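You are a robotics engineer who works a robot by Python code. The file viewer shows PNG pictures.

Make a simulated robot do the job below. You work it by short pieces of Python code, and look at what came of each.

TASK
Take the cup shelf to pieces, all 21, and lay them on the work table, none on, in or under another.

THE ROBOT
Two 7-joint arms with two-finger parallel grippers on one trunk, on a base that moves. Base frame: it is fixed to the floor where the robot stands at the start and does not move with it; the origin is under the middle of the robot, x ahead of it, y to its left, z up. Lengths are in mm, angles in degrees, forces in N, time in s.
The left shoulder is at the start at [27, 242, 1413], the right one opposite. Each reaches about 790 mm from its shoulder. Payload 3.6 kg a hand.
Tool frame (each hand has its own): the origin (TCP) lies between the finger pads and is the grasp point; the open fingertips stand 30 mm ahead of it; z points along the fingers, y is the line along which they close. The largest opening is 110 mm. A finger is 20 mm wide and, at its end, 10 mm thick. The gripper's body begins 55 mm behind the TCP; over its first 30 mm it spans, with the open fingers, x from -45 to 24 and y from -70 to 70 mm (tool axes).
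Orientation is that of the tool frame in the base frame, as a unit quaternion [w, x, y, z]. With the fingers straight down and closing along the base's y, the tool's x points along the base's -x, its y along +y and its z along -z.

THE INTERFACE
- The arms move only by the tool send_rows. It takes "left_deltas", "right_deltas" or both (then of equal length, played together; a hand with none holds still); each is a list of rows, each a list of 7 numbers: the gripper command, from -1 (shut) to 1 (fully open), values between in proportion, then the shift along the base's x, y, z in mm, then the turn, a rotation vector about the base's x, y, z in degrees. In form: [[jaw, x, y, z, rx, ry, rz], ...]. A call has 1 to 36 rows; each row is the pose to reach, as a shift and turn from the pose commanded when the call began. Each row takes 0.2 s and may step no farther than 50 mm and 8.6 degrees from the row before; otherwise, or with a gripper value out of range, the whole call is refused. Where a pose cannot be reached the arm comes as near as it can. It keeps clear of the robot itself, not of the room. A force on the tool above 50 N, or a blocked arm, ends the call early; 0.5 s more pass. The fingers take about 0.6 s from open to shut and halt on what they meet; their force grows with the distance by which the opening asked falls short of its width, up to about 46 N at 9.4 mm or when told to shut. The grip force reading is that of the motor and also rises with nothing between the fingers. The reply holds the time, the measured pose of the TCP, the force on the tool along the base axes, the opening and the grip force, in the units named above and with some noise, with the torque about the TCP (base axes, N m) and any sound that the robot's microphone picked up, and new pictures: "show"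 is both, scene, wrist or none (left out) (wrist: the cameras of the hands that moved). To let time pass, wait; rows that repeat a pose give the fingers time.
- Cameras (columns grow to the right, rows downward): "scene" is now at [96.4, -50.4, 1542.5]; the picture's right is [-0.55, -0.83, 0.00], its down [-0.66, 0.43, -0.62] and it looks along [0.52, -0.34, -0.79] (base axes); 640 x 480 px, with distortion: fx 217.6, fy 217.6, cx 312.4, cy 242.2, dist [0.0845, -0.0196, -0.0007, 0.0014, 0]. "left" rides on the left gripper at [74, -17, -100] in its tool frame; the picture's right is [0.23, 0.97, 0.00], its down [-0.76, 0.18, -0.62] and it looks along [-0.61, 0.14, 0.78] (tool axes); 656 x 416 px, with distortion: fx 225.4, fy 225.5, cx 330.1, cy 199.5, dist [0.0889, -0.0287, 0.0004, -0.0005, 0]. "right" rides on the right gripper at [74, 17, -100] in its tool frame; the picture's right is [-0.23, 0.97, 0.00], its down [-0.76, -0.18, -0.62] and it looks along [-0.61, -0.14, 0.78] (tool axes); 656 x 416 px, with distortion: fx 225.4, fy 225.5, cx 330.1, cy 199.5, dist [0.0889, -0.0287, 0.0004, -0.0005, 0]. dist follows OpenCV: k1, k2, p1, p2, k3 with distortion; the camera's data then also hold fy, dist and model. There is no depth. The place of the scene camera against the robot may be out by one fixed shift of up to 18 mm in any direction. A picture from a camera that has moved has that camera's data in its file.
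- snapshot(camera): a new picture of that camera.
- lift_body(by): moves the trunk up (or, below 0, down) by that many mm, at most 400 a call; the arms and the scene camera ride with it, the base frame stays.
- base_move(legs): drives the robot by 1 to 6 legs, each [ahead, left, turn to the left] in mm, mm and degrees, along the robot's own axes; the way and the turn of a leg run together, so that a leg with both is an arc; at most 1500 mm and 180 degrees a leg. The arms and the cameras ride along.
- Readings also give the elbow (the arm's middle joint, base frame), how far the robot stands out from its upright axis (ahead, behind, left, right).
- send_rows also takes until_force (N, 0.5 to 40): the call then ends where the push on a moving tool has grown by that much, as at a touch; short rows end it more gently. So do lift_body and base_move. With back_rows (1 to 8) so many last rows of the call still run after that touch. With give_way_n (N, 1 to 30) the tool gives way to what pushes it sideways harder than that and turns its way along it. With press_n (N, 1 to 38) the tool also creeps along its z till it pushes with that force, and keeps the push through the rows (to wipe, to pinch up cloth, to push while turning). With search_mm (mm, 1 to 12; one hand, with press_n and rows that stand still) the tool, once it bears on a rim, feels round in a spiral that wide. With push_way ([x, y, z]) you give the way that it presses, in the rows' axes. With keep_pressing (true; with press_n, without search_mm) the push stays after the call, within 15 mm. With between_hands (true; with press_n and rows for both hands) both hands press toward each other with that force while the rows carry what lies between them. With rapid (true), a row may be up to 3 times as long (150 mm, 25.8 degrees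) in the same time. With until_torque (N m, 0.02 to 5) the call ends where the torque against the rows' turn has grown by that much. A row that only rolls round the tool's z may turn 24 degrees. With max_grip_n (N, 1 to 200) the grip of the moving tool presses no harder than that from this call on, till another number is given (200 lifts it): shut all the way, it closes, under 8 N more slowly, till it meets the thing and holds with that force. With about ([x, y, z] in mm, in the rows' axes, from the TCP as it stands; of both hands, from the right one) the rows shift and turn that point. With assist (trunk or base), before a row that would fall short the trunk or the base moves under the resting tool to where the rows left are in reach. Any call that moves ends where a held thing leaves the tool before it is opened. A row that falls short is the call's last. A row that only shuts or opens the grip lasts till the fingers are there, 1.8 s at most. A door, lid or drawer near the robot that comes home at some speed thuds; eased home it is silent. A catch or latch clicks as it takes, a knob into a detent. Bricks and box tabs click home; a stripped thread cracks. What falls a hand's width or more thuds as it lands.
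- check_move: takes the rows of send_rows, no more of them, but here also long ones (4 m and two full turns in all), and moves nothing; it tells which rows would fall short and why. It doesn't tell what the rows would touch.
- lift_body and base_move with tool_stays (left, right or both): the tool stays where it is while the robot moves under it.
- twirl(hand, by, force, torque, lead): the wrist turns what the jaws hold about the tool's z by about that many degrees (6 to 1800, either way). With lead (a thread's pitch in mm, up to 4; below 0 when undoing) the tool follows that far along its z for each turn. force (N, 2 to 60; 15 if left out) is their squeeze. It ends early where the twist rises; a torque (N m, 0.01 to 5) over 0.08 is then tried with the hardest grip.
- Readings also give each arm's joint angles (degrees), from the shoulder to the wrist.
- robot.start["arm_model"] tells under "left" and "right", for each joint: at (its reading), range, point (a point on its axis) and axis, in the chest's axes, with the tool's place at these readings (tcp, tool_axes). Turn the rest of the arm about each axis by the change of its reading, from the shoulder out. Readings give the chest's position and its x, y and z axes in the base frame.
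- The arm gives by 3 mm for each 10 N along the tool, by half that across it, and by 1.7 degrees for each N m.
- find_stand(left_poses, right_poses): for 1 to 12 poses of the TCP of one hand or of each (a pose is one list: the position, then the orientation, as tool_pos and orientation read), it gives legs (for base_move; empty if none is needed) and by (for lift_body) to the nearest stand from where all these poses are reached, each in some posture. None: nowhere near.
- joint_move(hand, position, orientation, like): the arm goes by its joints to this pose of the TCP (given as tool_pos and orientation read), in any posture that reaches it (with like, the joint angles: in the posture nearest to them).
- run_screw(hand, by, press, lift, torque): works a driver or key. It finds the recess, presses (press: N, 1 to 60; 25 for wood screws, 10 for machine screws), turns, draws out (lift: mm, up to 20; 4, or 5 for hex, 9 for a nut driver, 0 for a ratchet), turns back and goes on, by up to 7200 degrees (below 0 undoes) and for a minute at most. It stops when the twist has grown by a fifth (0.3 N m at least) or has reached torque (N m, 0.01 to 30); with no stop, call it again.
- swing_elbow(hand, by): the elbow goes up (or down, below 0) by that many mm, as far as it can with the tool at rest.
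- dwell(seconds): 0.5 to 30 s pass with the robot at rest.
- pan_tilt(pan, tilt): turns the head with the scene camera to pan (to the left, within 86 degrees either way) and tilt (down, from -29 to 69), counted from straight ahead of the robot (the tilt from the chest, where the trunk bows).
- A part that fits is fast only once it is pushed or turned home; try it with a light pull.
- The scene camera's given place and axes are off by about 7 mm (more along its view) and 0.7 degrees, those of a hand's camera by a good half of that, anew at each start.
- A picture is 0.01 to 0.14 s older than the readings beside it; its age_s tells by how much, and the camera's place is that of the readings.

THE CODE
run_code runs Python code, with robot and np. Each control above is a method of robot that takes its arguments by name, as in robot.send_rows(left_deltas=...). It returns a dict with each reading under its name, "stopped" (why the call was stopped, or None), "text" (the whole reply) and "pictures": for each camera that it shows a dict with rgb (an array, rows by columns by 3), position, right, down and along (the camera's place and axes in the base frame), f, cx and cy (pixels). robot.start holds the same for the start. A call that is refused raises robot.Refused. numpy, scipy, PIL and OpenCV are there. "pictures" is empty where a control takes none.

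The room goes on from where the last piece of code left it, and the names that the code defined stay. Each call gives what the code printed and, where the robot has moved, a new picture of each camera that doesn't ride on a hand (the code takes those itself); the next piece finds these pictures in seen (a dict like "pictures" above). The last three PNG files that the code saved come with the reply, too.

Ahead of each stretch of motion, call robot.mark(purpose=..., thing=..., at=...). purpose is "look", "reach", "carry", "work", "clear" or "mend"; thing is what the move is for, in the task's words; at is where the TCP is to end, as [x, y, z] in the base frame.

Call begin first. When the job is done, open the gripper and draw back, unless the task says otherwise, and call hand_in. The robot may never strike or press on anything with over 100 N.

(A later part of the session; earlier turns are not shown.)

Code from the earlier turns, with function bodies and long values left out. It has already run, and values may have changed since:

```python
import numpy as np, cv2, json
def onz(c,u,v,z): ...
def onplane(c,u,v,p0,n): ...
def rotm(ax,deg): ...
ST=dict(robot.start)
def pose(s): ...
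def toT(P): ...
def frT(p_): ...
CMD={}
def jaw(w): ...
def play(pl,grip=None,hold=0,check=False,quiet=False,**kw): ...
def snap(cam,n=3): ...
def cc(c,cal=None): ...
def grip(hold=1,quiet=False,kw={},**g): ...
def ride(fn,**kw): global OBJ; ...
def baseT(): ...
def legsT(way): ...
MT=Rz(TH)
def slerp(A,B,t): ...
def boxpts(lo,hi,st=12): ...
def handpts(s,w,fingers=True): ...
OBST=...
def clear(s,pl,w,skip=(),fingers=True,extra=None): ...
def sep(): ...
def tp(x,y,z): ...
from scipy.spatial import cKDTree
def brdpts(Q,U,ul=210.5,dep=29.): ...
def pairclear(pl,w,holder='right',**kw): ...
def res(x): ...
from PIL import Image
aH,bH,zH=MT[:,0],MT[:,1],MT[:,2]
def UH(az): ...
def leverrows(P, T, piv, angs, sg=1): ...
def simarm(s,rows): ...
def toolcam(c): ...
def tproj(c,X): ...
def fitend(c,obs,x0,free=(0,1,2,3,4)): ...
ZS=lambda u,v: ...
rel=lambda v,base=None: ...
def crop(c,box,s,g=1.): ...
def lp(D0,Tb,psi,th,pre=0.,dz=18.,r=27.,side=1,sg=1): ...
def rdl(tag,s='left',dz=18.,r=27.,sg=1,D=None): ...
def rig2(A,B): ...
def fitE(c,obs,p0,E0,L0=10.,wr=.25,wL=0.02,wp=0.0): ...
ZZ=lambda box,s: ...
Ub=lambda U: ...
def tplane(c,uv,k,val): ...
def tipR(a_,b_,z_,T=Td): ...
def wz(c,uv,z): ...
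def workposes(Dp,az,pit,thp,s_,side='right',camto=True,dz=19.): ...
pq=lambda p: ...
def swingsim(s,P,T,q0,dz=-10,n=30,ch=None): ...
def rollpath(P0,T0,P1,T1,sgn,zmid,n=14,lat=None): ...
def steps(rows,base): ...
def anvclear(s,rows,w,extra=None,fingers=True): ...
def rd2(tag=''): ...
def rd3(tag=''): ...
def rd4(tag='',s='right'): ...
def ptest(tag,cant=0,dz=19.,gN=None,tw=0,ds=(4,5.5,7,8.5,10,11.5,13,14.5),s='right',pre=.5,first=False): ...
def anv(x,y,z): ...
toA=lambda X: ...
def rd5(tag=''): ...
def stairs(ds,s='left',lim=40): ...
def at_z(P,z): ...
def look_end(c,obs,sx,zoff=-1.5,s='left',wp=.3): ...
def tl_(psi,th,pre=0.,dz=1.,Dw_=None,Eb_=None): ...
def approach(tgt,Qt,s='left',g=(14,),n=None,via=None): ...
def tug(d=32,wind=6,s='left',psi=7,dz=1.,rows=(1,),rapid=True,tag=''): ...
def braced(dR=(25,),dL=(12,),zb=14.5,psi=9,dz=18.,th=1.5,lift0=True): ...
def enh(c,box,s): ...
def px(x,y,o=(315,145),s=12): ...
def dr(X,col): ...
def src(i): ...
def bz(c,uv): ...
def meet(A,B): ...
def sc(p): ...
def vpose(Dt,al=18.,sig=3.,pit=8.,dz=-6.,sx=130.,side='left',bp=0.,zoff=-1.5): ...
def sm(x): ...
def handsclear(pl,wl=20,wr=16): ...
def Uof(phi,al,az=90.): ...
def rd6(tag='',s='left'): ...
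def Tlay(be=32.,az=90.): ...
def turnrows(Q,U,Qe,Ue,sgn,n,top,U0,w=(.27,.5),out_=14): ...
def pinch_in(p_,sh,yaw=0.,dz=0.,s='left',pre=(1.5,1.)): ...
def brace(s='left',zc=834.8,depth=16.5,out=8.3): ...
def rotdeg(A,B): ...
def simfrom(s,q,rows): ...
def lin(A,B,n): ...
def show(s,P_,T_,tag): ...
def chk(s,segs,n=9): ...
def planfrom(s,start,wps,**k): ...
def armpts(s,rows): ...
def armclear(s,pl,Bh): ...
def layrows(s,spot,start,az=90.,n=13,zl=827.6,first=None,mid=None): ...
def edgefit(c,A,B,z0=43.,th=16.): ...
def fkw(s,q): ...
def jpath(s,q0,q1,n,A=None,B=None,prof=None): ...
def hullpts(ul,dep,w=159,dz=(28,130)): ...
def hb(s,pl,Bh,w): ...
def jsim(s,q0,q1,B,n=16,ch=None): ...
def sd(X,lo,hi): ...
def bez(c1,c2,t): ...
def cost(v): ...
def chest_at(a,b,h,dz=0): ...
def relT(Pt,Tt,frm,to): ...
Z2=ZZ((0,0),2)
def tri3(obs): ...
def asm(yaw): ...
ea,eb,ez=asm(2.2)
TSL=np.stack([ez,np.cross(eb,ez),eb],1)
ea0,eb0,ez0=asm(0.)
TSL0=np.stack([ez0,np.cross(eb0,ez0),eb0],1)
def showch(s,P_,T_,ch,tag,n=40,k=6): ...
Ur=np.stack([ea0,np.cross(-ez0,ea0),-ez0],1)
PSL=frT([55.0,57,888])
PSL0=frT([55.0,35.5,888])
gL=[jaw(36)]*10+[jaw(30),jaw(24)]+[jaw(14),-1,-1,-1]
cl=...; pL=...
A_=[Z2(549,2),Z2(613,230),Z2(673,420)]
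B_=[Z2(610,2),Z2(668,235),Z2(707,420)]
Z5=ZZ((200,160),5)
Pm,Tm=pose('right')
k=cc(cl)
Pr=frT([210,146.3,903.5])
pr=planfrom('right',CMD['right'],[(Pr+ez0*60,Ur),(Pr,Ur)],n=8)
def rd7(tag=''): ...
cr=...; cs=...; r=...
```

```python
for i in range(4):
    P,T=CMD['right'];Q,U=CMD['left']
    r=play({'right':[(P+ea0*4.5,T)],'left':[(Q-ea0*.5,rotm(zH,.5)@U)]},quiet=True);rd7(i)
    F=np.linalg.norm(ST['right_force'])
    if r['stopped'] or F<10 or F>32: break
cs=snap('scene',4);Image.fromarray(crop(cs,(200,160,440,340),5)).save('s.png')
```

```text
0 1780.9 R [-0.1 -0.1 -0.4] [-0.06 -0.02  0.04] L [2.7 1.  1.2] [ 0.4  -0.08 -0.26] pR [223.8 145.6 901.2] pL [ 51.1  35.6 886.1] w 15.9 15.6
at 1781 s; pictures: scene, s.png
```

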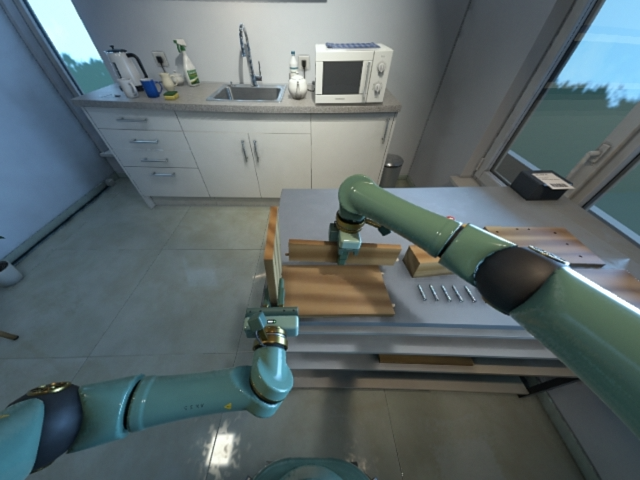

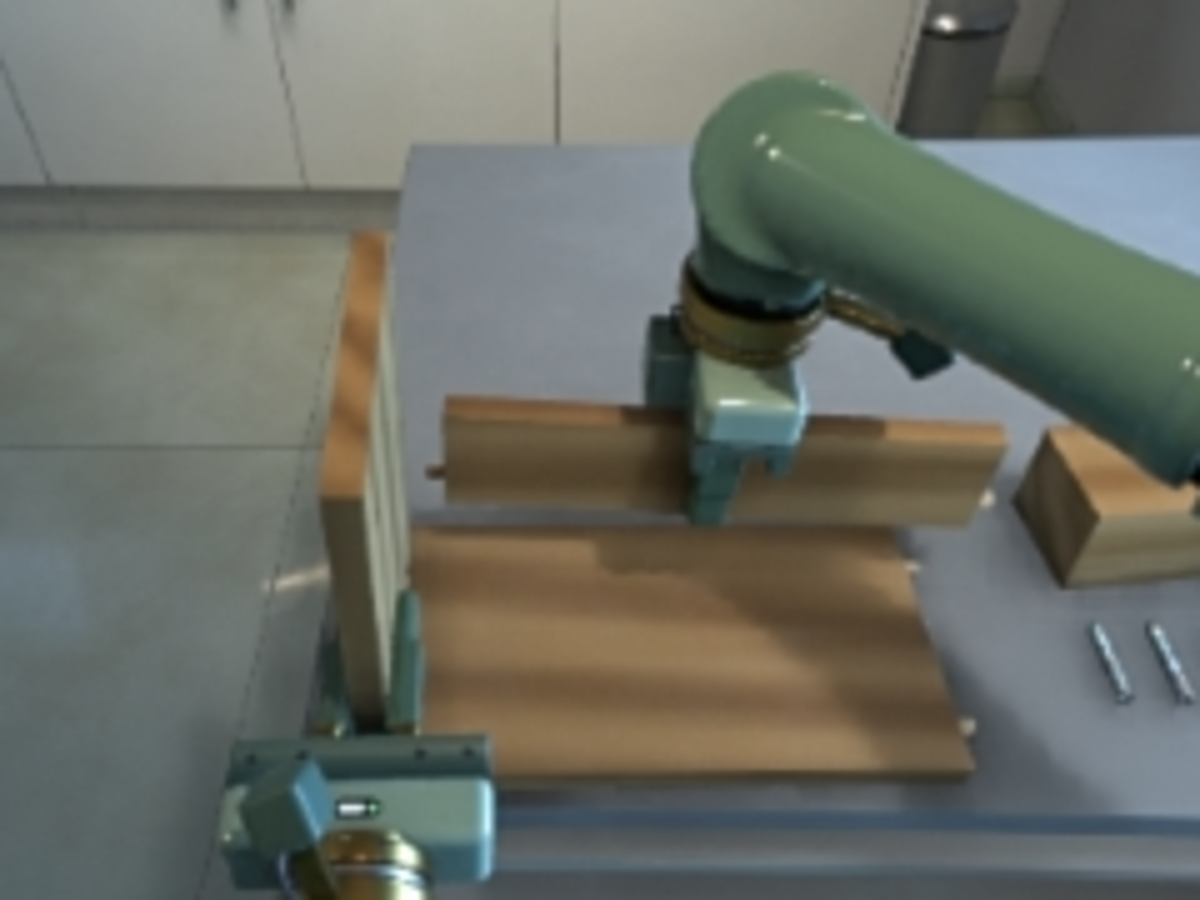

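```python
Q,U=CMD['left'];P,T=CMD['right']
Q1=frT([35,35.5,887.6]);U1=rotm(zH,-.5)@TSL0
pL=[(Q+(Q1-Q)*t,slerp(U,U1,t)) for t in(.12,.4,.72,.93,1,1,1,1)];gL=[-1]*6+[jaw(26),jaw(34)]
pL+=planfrom('left',(Q1,U1),[(Q1-bH*80,U1),(Q1-bH*92,U1)],n=7);gL+=[jaw(34)]*5+[jaw(28),jaw(22)]
Uc=Uof(90,6,86)
pr=planfrom('right',(P,T),[(P+ea0*14+zH*25-bH*15,T),(frT([262,0,950]),Uc)],n=15)
pl={'left':pL,'right':pr};t=play(pl,check=True);print(t)
assert 'short' not in t
robot.mark(purpose='carry',thing='rail',at=pr[-1][0].tolist())
r=play(pl,grip={'left':gL},quiet=True);print(r['stopped'],'short' in r['text']);rd7()
if not r['stopped']:
    r=ride(robot.base_move,legs=legsT([[320,-482,90]]));print(baseT(),toT(pose('left')[0]),toT(pose('right')[0]))
    cs=snap('scene',5);cl=snap('left',4)
    Image.fromarray(crop(cs,(140,160,480,380),4)).save('s.png');Image.fromarray(crop(cl,(0,0,656,416),2,.8)).save('l.png')
```

```text
every row is in reach
None False
 1784.7 R [ 0.5 -0.5 -2.1] [-0.01  0.01 -0.05] L [0.5 0.4 0.7] [ 0.03 -0.02  0.01] pR [260.2   0.7 949.1] pL [ 32.2 -56.8 885.5] w 22.3 15.6
t=1786.8 stopped=None
L p=[532.4, -884.4, 885.3] F=[0.3, -0.1, -0.5] M=[0.01, 0.01, -0.03] w=22.3 g=0.0 q=[30, 33, -94, 115, -33, -110, -49]
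R p=[768.8, -890.3, 949.8] F=[-0.2, 0.0, -2.4] M=[0.0, 0.01, -0.05] w=15.6 g=46.1 q=[70, 36, -72, 112, 110, -114, 23]
stops so far: 5, the hardest at 78 N
[538.3, -1269.6, 74.6] [549.8, -1226.6, 1219.3] [484.0, 318.0, 448.0, 473.0]
[np.float64(320.2090267234206), np.float64(-479.79331925824016), np.float64(89.93784229877511)] [ 212.23 -109.99  885.3 ] [441.71 -52.9  949.8 ]
at 1787 s; pictures: scene, s.png, l.png
```

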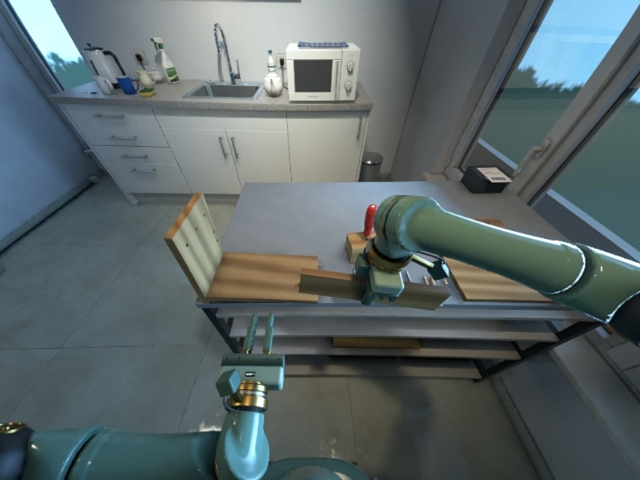

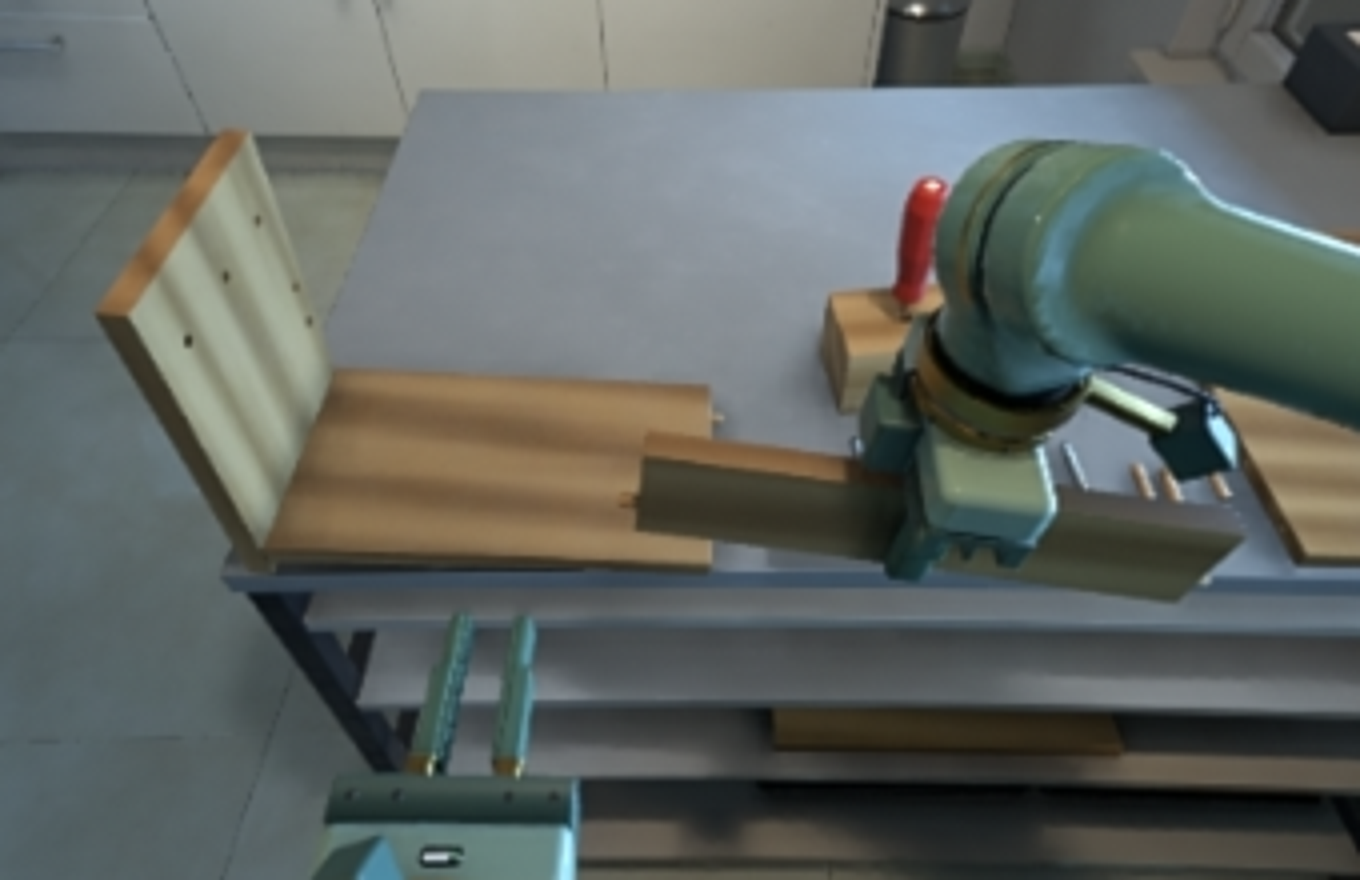

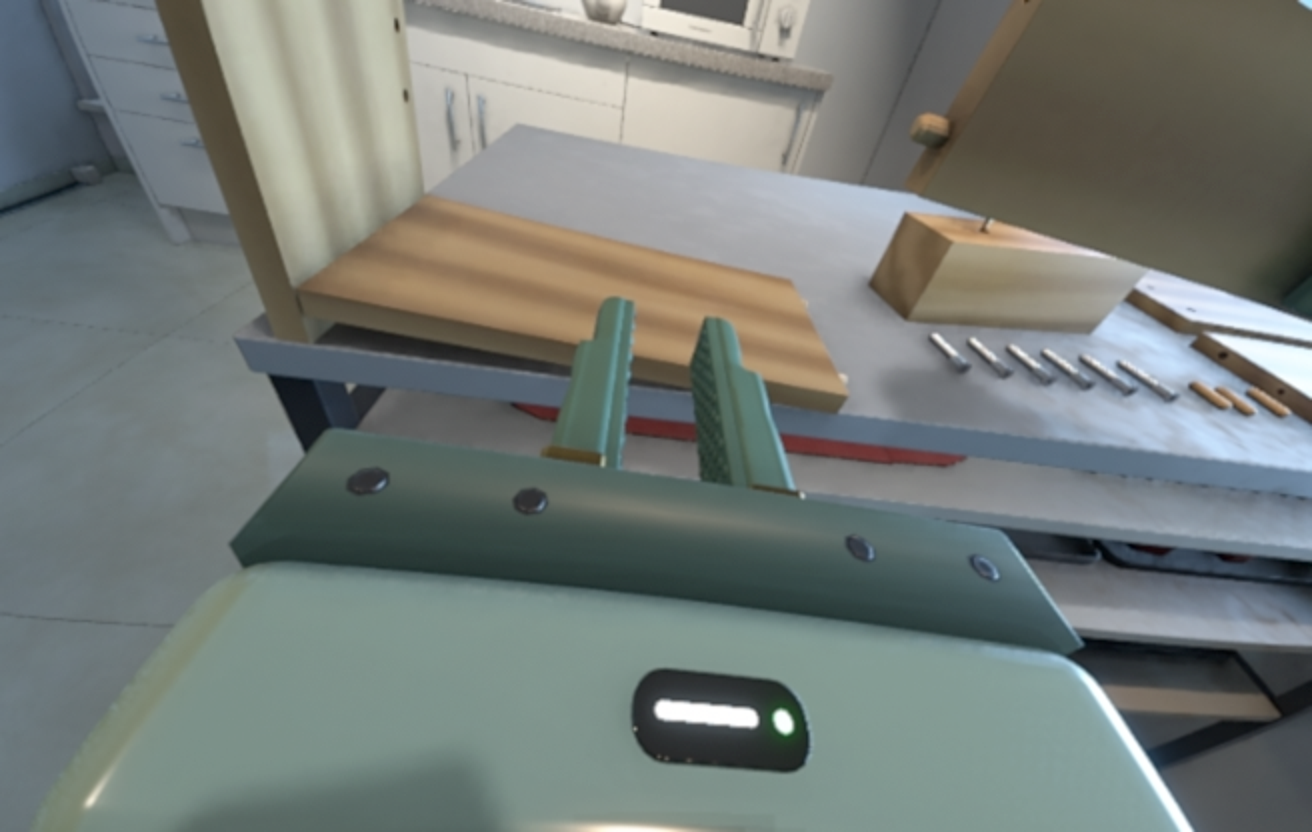

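```python
Z4=ZZ((140,160),4)
for nm,u,z in(('B2 FR bot',(837,411),801),('B2 FR top',(849,394),817),('B2 RR top',(791,280),817),('B2 FL top',(299,290),836),('edge',(800,410),801),('edge',(400,352),801),('corner',(234,338),801),('edge',(1200,462),801),('screw',(965,370),805)):
    print(nm,wz(cl,Z2(*u),z).round(1))
print([(wz(cs,Z4(*u),z)+[6.5,6,0]).round(1).tolist() for u,z in(((712,561),817),((709,385),817),((850,571),801),((222,575),801))])
Qm,Um=pose('right')
for nm,s_,l_ in(('tip',(620,500),(918,129)),('bottom corner',(636,530),(920,194))):
    X,res=tri3([(cs,Z4(*s_)),(cl,Z2(*l_))]);print(nm,X,res,((frT(X)-Qm)@Um).round(1))
k=cc(cl)
for nm,u,y in(('tip',(918,129),0),('foot',(942,130),0),('bottom near',(920,194),8),('screwhole',(1026,2),0)):
    print(nm,((onplane(k,*Z2(*u),Qm+Um[:,1]*y,Um[:,1])-Qm)@Um).round(1))
print((MT.T@Um).round(2))
```

```text
B2 FR bot [339.6   0.6 801. ]
B2 FR top [339.2  -2.2 817. ]
B2 RR top [338.8 151.4 817. ]
B2 FL top [ 46.8  -4.1 836. ]
edge [315.   -3.1 801. ]
edge [ 81.6   3.  801. ]
corner [  5.9  -3.4 801. ]
edge [574.2  -4.  801. ]
screw [453.5  62.8 805. ]
[[337.0, -0.8, 817.0], [336.8, 157.6, 817.0], [433.6, 1.7, 801.0], [1.7, -1.1, 801.0]]
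tip [285.9 -42.9 952. ] [2.6, 0.8] [-155.4    1.4   14.7]
bottom corner [293.  -50.4 935.7] [1.2, 0.4] [-146.1    8.3   30.2]
tip [-154.4    0.    14.5]
foot [-147.3   -0.    12.9]
bottom near [-146.     8.    29.7]
screwhole [-145.4    0.   -18.3]
[[ 0.99 -0.07 -0.11]
 [-0.07 -1.    0.  ]
 [-0.11  0.01 -0.99]]
at 1787 s; pictures: none, as the robot has not moved
```

```python
OBST.pop('rail',None);OBST['board2']=([45,-1,801],[350,160,820]);OBST['SL']=([20,-2,801],[56,160,1052])
RL=np.concatenate([boxpts([-146,-8,-39],[152,8,30],10),np.array([[x,0,14.] for x in(-156,-151,157,162)])])
pP,pH,nv=vpose([305,-18,852],sx=146,zoff=14,dz=-4.,sig=10);Pp=pP[0]+nv*17
P,T=CMD['left'];Q,U=CMD['right'];n=15
pr=planfrom('right',(Q,U),[(pH[0]+zH*55-bH*10,slerp(U,pH[1],.85)),pH],n=11);pr+=[pr[-1]]*(n-11)
pL=planfrom('left',(P,T),[(Pp+nv*50-bH*35+zH*4,slerp(T,pP[1],.7)),(Pp+nv*25,pP[1]),(Pp,pP[1])],n=n)
pl={'left':pL,'right':pr};t=play(pl,check=True)
def hullclear(s,pl,B,w=20):
    o='left' if s=='right' else 'right';H=handpts(s,w,True)
    return [round(float(cKDTree(B@U_.T+Q_).query(H@T_.T+P_)[0].min())) for (P_,T_),(Q_,U_) in zip(pl[s],pl[o])]
print(t,steps(pL,(P,T)),steps(pr,(Q,U)),clear('right',pr,16,extra=RL),clear('left',pL,20),hullclear('left',pl,RL),handsclear(pl))
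print([x[0].round().tolist() for x in simarm('left',pL)][-1],[x[0].round().tolist() for x in simarm('right',pr)][-1])
```

```text
every row is in reach (17, np.float64(6.7)) (15, np.float64(2.2)) {'board2': (15, 10), 'table': (19, 10), 'shelves': (33, 14)} {'board2': (11, 14), 'table': (30, 14)} [75, 71, 65, 60, 55, 49, 45, 41, 43, 45, 43, 37, 32, 17, 12] [180, 174, 166, 159, 154, 145, 137, 132, 131, 132, 128, 121, 115, 99, 94]
[31.0, 22.0, -78.0, 99.0, -34.0, -78.0, 8.0] [48.0, 37.0, -65.0, 101.0, 84.0, -86.0, -0.0]
at 1787 s; pictures: scene
```

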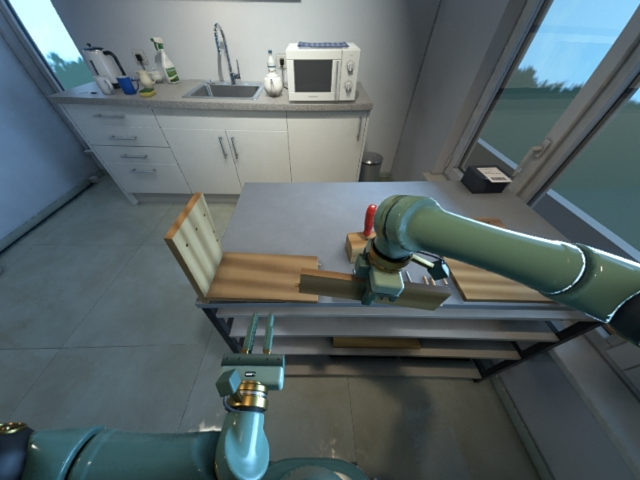

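```python
robot.mark(purpose='reach',thing='dowel in the rail',at=Pp.round().tolist())
r=play(pl,grip={'left':jaw(20)},quiet=True);print(r['stopped'],'short' in r['text'],ST['left_joint angles'],ST['right_joint angles']);rd7()
def lookstub(s,foot,E0fix=np.eye(3),extra=((0,0,-32.5),(0,8,16),(0,-8,16))):
    o='right' if s=='left' else 'left';c=snap(s,6);org=(170,140) if s=='left' else (280,140)
    Image.fromarray(crop(c,(org[0],org[1],org[0]+200,org[1]+110),7,.55)).save('a.png')
    Pm,Tm=c['tool'];Qm,Um=pose(o);pk=Tm.T@(Qm+Um@np.array(foot,float)-Pm);E0=Tm.T@Um@E0fix;print('pk',pk.round(1))
    for x in((0,0,0),(10,0,0))+tuple(extra): print(x,((tproj(c,np.array([pk+E0@np.array(x,float)]))[0]+.5-org)*7).round())
    return c,pk,E0,ZZ(org,7)
FL=np.diag([-1.,-1,1])
cL,pk,E0,Z7=lookstub('left',[-146,0,14],FL)
Image.fromarray(crop(cL,(160,60,480,260),4,.6)).save('b.png')
```

```text
None False [30.8, 22.5, -77.7, 99.3, -34.0, -77.1, 7.5] [47.9, 36.9, -65.4, 100.7, 84.5, -85.8, -1.0]
 1790.9 R [-0.3 -0.2 -3.3] [-0.02  0.04 -0.03] L [-0.3 -0.1  0.4] [ 0.01 -0.02 -0.02] pR [444.6 -42.7 817.6] pL [276.6  -8.9 859.1] w 20.1 15.6
pk [-29.8  -1.3  -4.4]
(0, 0, 0) [1043.  639.]
(10, 0, 0) [1065.  564.]
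(0, 0, -32.5) [1384.  735.]
(0, 8, 16) [897. 534.]
(0, -8, 16) [848. 657.]
at 1791 s; pictures: scene, a.png, b.png
```

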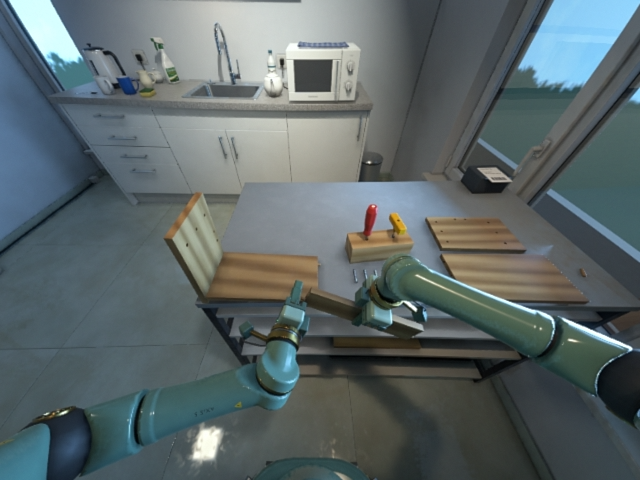

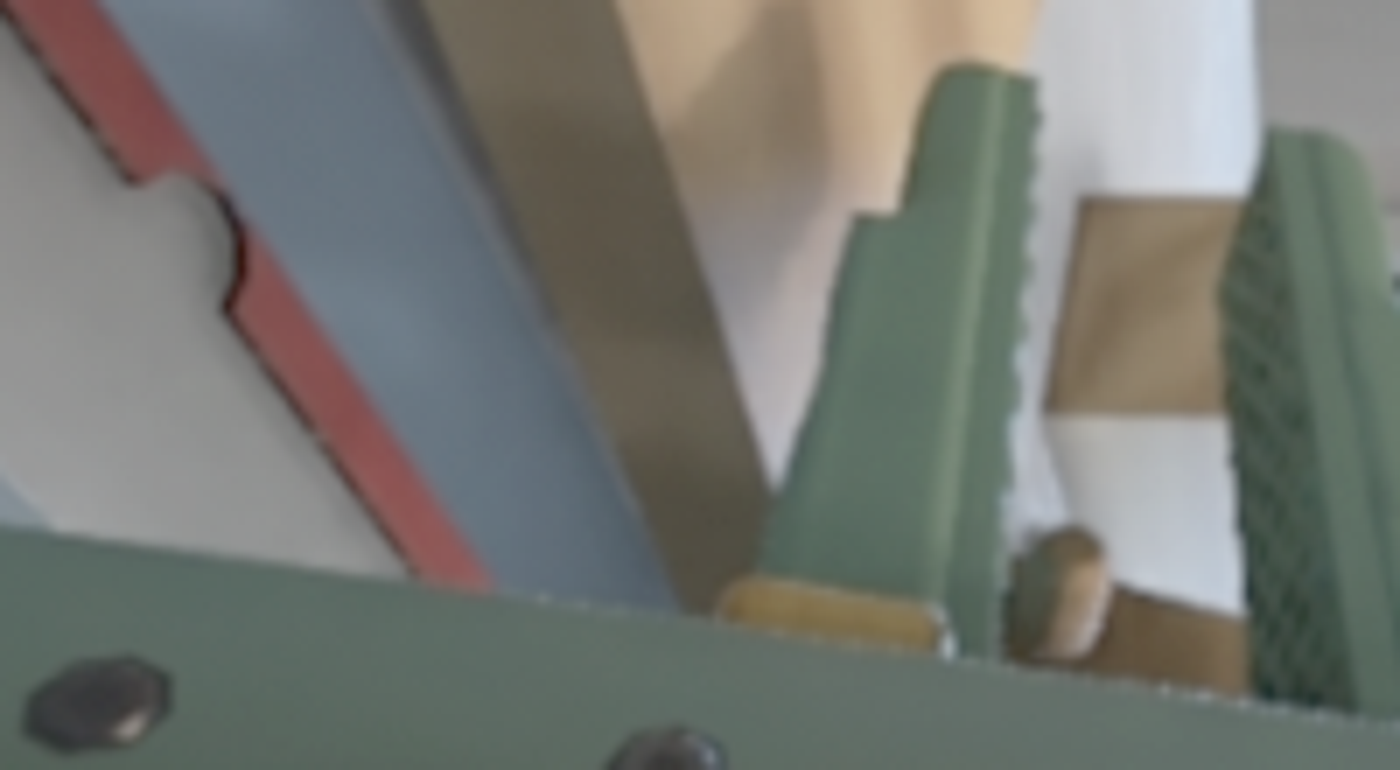

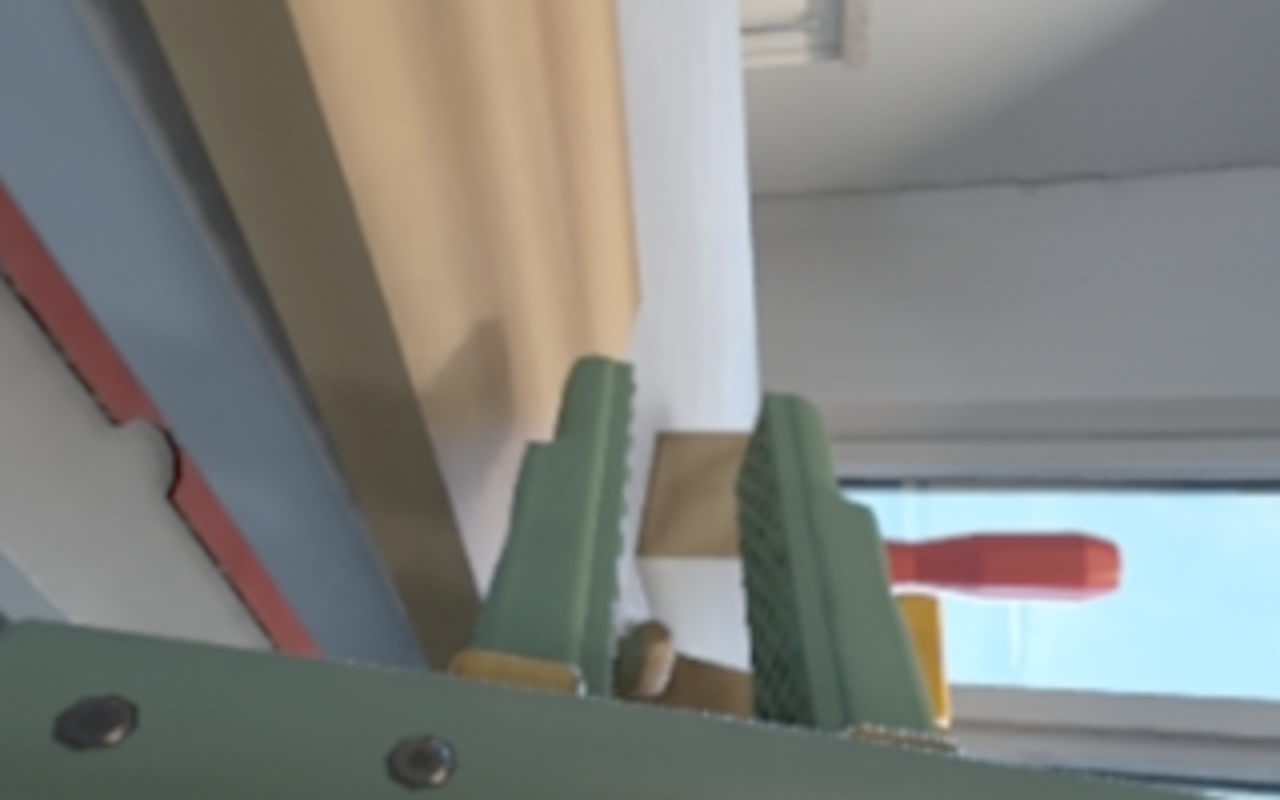

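```python
obs=[(('tip',0,0,0),Z7(1069,558)),([0,0,0],Z7(1048,628))]
p_,E_,L_=fitE(cL,obs,pk,E0,L0=10,wL=.3,wp=.2,wr=.5)
Pm,Tm=cL['tool'];print('foot',toT(Pm+Tm@p_).round(1),[wz(cL,Z7(*q),820).round(1).tolist() for q in[(615,0),(770,480)]])
BIAS={s:np.array(ST[s+'_force']) for s in('left','right')}
robot.mark(purpose='reach',thing='dowel in the rail',at=(CMD['left'][0]-nv*17).round().tolist())
r=pinch_in(p_,-zH*3+bH*1,yaw=0,dz=-4.,s='left',pre=(2.5,1.5))
if r and 5.4<ST['left_gripper_width']<6.8:
    robot.mark(purpose='work',thing='dowel in the rail',at=(CMD['left'][0]-zH*12).round().tolist())
    r=brace('left',zc=837.2,depth=12.5,out=7.5)
c1=snap('left',4);Image.fromarray(crop(c1,(220,130,380,240),8,.6)).save('a.png')
```

```text
p [-29.1  -1.   -3.7] rot [-0.  0.  0.] L 9.4 res [-0.  -0.1 -0.   0.1]
foot [303.1 -17.6 850. ] [[249.5, 2.6, 820.0], [299.9, -3.6, 820.0]]
shut t 1792.9 |P| 9.9 |H| 12.0 P(n,c,t) [ 9.3 -2.4  0.2] Ptab [-9.7  1.5  1. ] H(n,c,t) [-11.2   2.7   0.4] MH [-0.01  0.05  0.11] MP [ 0.01 -0.1   0.06] p [294.2  -9.7 848.4] sep 159.2 w 5.9 15.6
None False gap 11.2 Fn 10.3 Hc 2.5
press t 1794.2 |P| 31.0 |H| 9.7 P(n,c,t) [-0.9 30.2 -5.3] Ptab [ 9.7 -2.9 29.3] H(n,c,t) [ 8.4 -2.1  2.5] MH [-0.13 -0.32 -0.5 ] MP [-0.68  0.18 -0.1 ] p [294.3 -10.3 836.8] sep 157.4 w 5.8 15.6
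at 1794 s; pictures: scene, a.png
```

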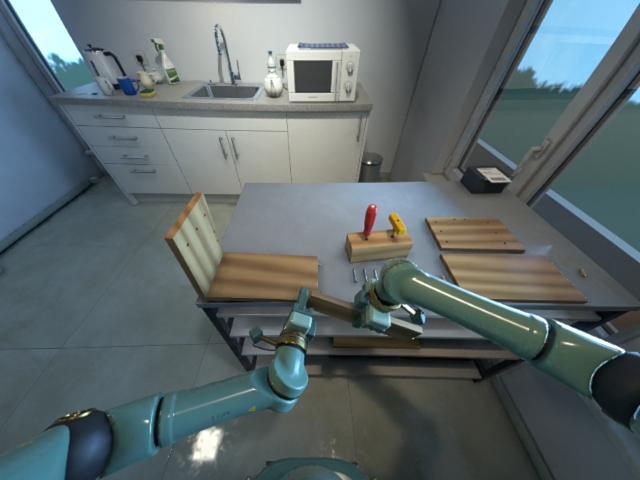

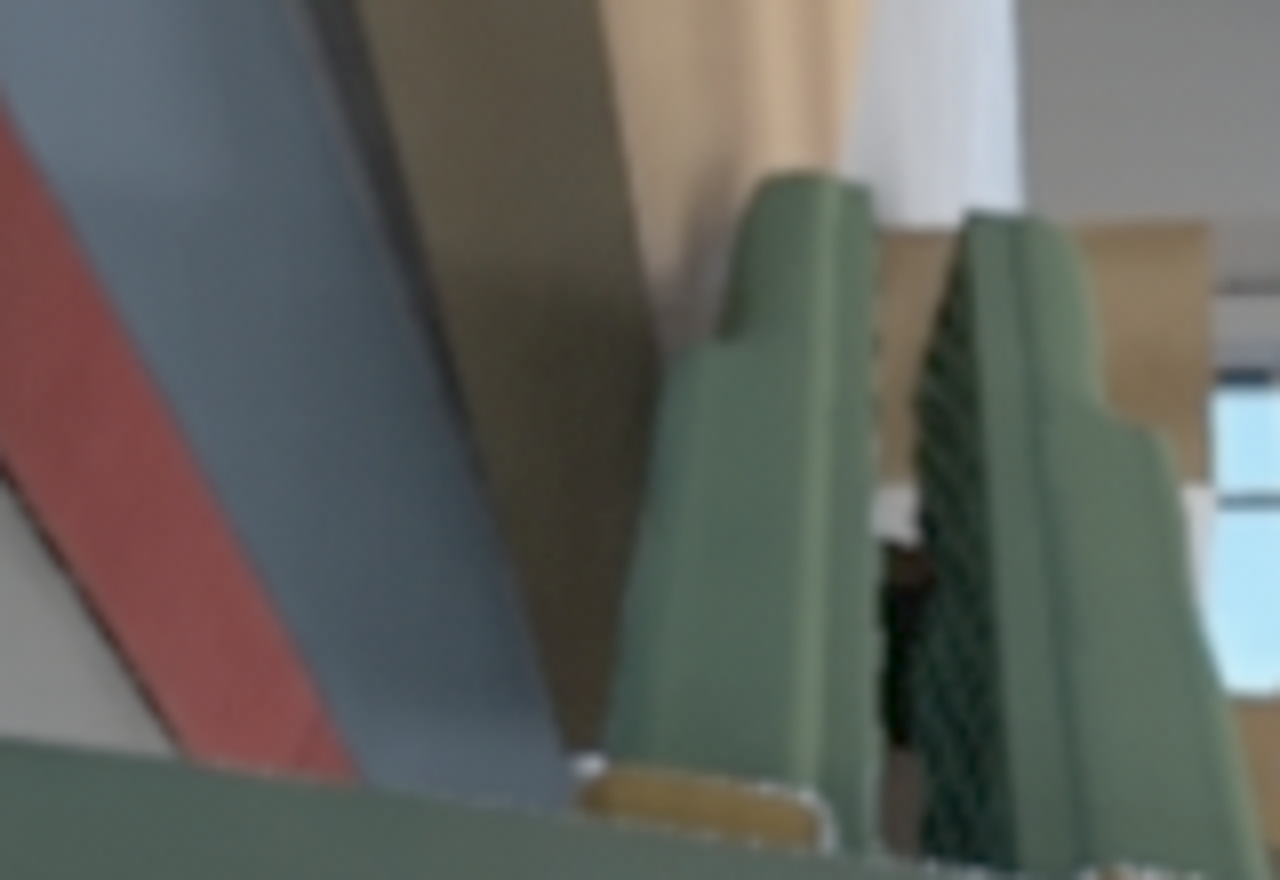

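```python
def pstep(s,dn,out,tt,hn,hc,ht,tag=''):
    o='right' if s=='left' else 'left';P,T=CMD[s];Q,U=CMD[o];nv=T[:,0].copy();cv=T[:,1]*np.sign(T[2,1]);tv=T[:,2].copy();ev=nv-zH*nv[2];ev/=np.linalg.norm(ev)
    r=play({s:[(P-zH*dn+ev*out-tv*tt,T)],o:[(Q-nv*hn-cv*hc+tv*ht,U)]},quiet=True)
    if r['stopped'] or 'short' in r['text']: print(r['stopped'],'short' in r['text'])
    rd6(tag,s);return r
r=pstep('left',2.5,2,.5,8,7,1,'B')
c2=snap('left',4);Image.fromarray(np.vstack([crop(c,(220,170,380,235),8,.6) for c in(c1,c2)])).save('a.png')
```

```text
B t 1795.0 |P| 34.7 |H| 20.4 P(n,c,t) [-8.2 33.5 -1.6] Ptab [18.1 -0.2 29.6] H(n,c,t) [20.9  0.7  2.1] MH [-0.09 -0.28 -0.01] MP [-0.94  0.52  0.02] p [294.4 -10.6 836.3] sep 159.3 w 6.0 15.6
at 1795 s; pictures: scene, a.png
```

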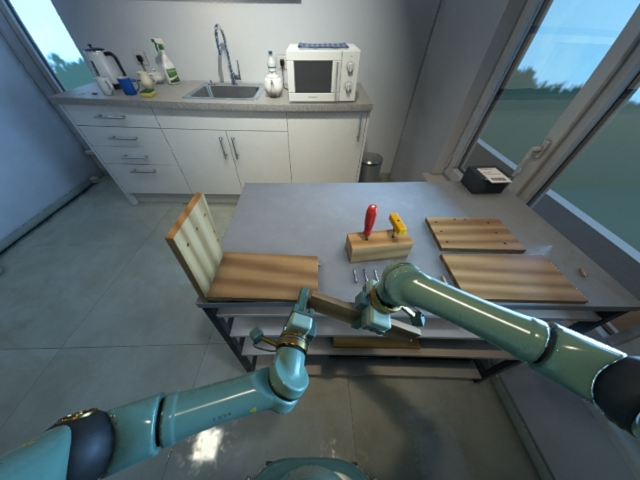

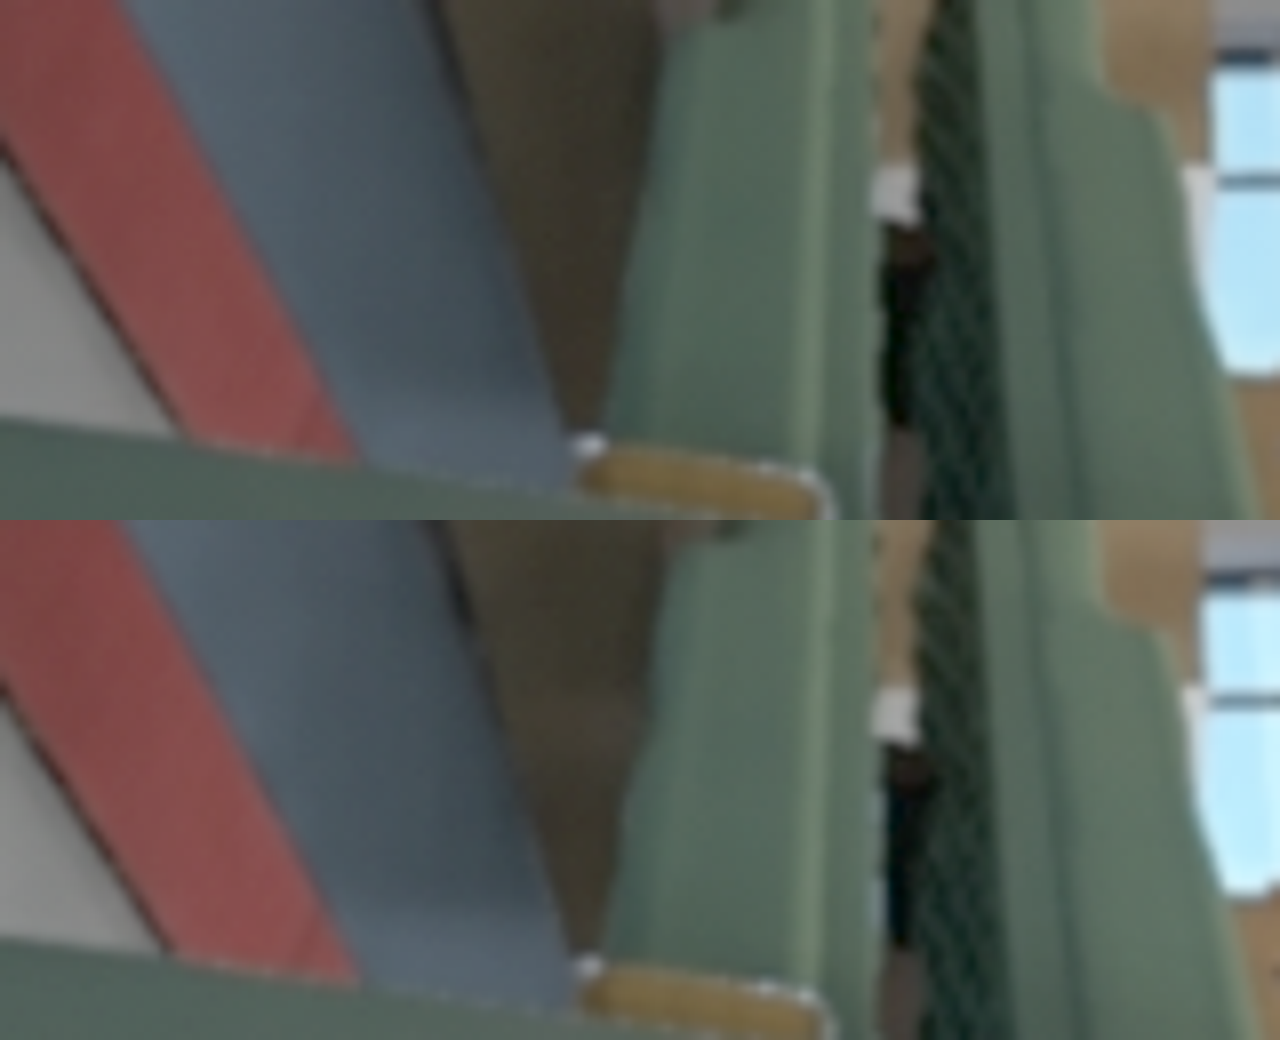

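```python
r=pstep('left',4.2,.8,0,8,8,1,'B2')
c3=snap('left',4);Image.fromarray(np.vstack([crop(c,(220,170,380,235),8,.6) for c in(c2,c3)])).save('a.png')
```

```text
B2 t 1795.6 |P| 41.5 |H| 30.3 P(n,c,t) [-8.7 40.2 -3. ] Ptab [20.5 -1.1 36. ] H(n,c,t) [31.   4.8  2.6] MH [-0.08 -0.24  0.67] MP [-1.35  0.86  0.13] p [293.2 -11.  833.6] sep 160.8 w 5.7 15.6
at 1796 s; pictures: scene, a.png
```

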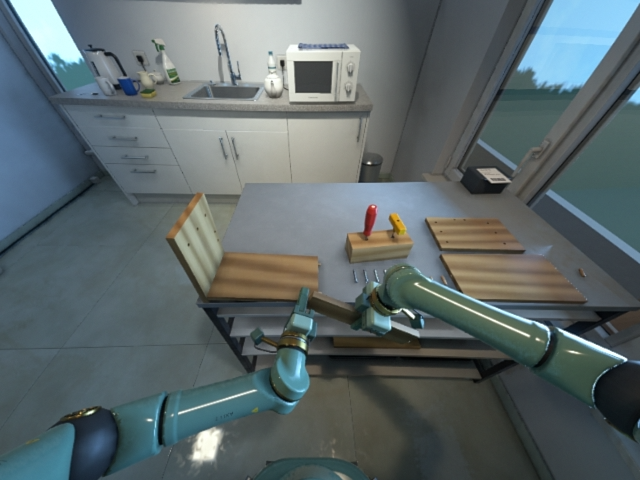

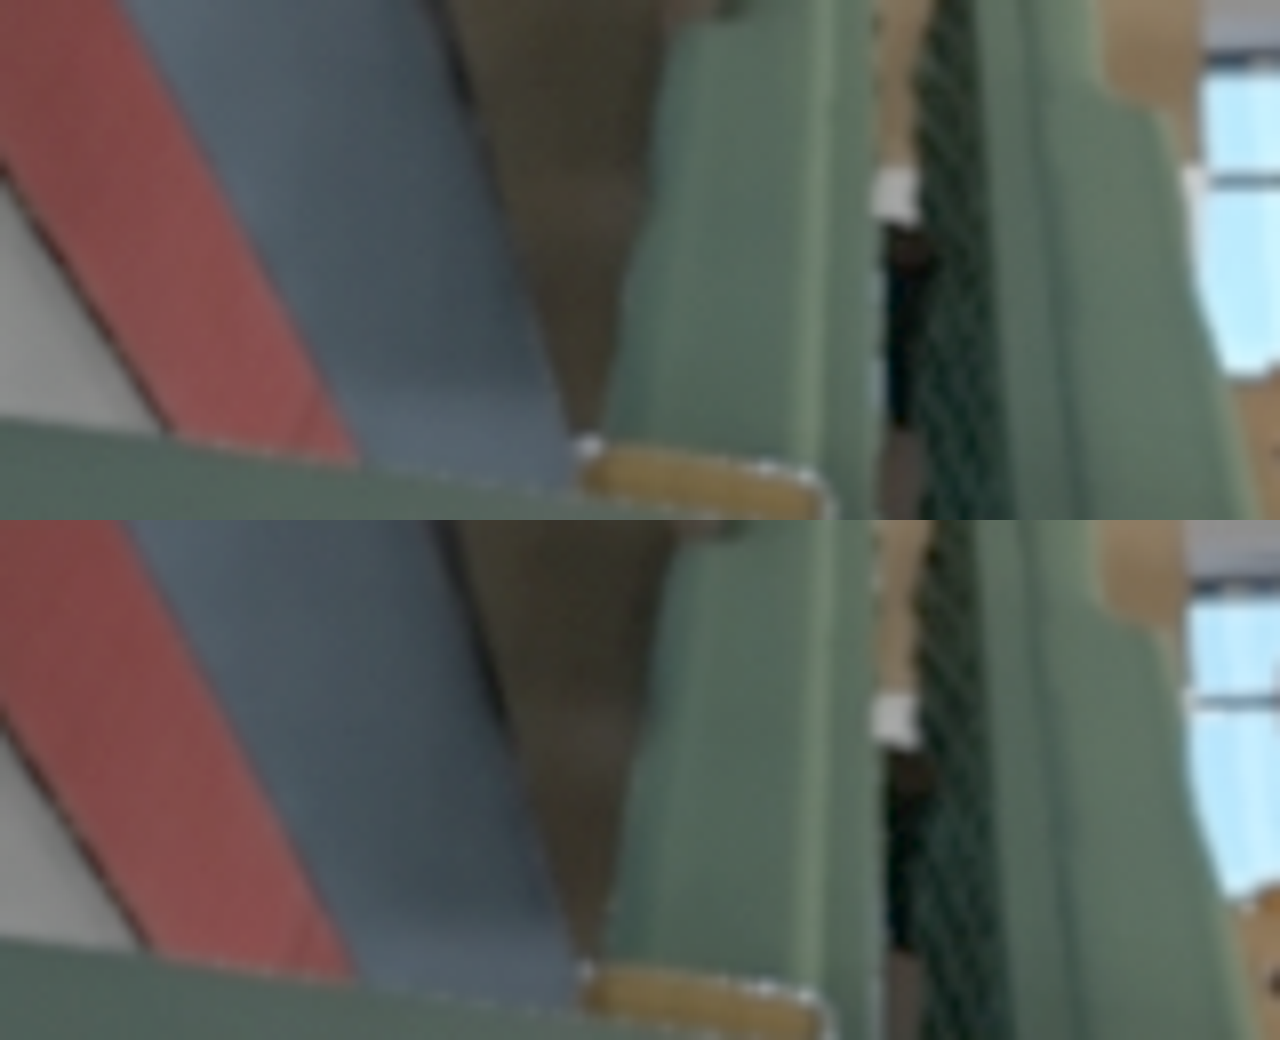

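```python
r=pstep('left',1.9,.9,0,6.5,6,1,'B3')
c4=snap('left',4);Image.fromarray(np.vstack([crop(c,(220,170,380,235),8,.6) for c in(c3,c4)])).save('a.png')
```

```text
B3 t 1796.3 |P| 44.5 |H| 39.8 P(n,c,t) [-10.   43.1  -2.4] Ptab [22.8 -0.5 38.2] H(n,c,t) [40.5  4.7  2.2] MH [-0.02 -0.25  0.66] MP [-1.51  1.1   0.03] p [295.3 -11.5 834.9] sep 162.3 w 5.7 16.1
at 1796 s; pictures: scene, a.png
```

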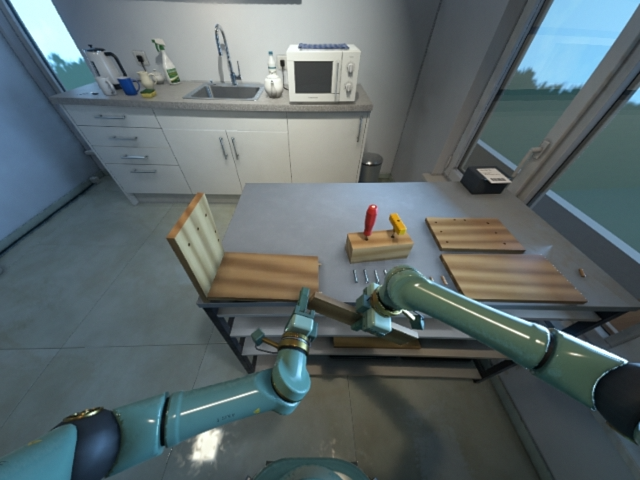

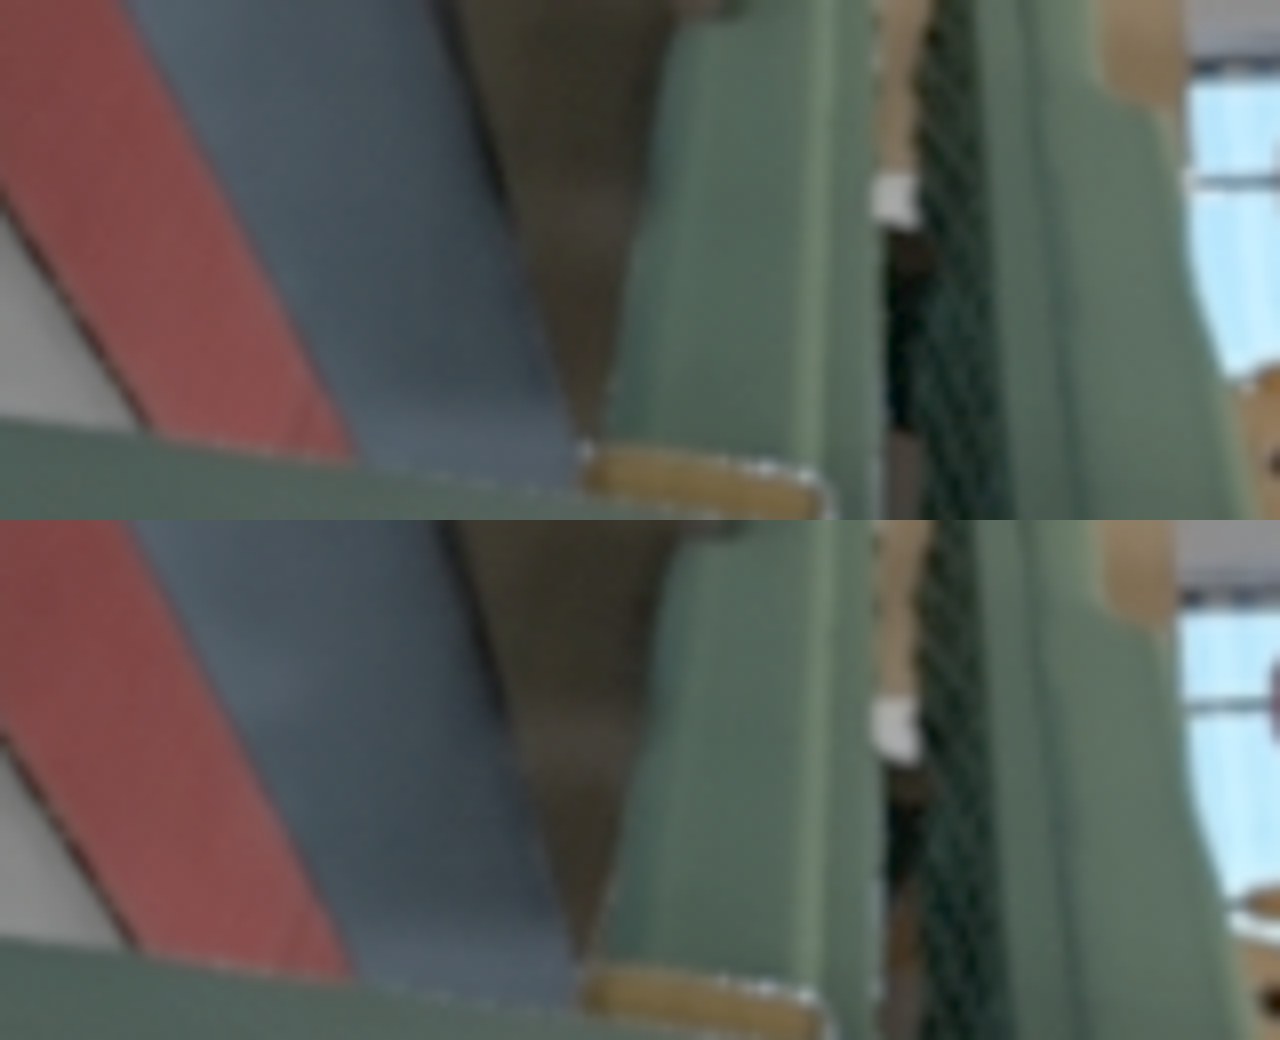

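```python
def pfinal(s,a=(3.6,5.2),c=(3,2.5),dn=.5,up=1.8):
    o='right' if s=='left' else 'left';P,T=CMD[s];Q,U=CMD[o];nv=T[:,0].copy();cv=T[:,1]*np.sign(T[2,1]);ev=nv-zH*nv[2];ev/=np.linalg.norm(ev)
    r=play({s:[(P-zH*dn,T),(P+zH*up-ev*.5,T)],o:[(Q-nv*a[0]-cv*c[0],U),(Q-nv*a[1]-cv*c[1],U)]},quiet=True)
    if r['stopped'] or 'short' in r['text']: print(r['stopped'],'short' in r['text'])
    rd6('final',s);return r
r=pfinal('left')
c5=snap('left',4);cs=snap('scene',4);Image.fromarray(np.vstack([crop(c,(220,170,380,235),8,.6) for c in(c4,c5)])).save('a.png');Image.fromarray(crop(cs,(260,260,380,340),9,.7)).save('s.png')
```

```text
final t 1797.1 |P| 40.8 |H| 33.0 P(n,c,t) [-14.3  38.   -2.7] Ptab [25.1 -1.9 32.1] H(n,c,t) [33.8  4.6  0.2] MH [-0.01 -0.12  0.55] MP [-1.28  0.86 -0.07] p [296.7 -11.8 833.7] sep 169.1 w 4.1 16.0
at 1797 s; pictures: scene, a.png, s.png
```

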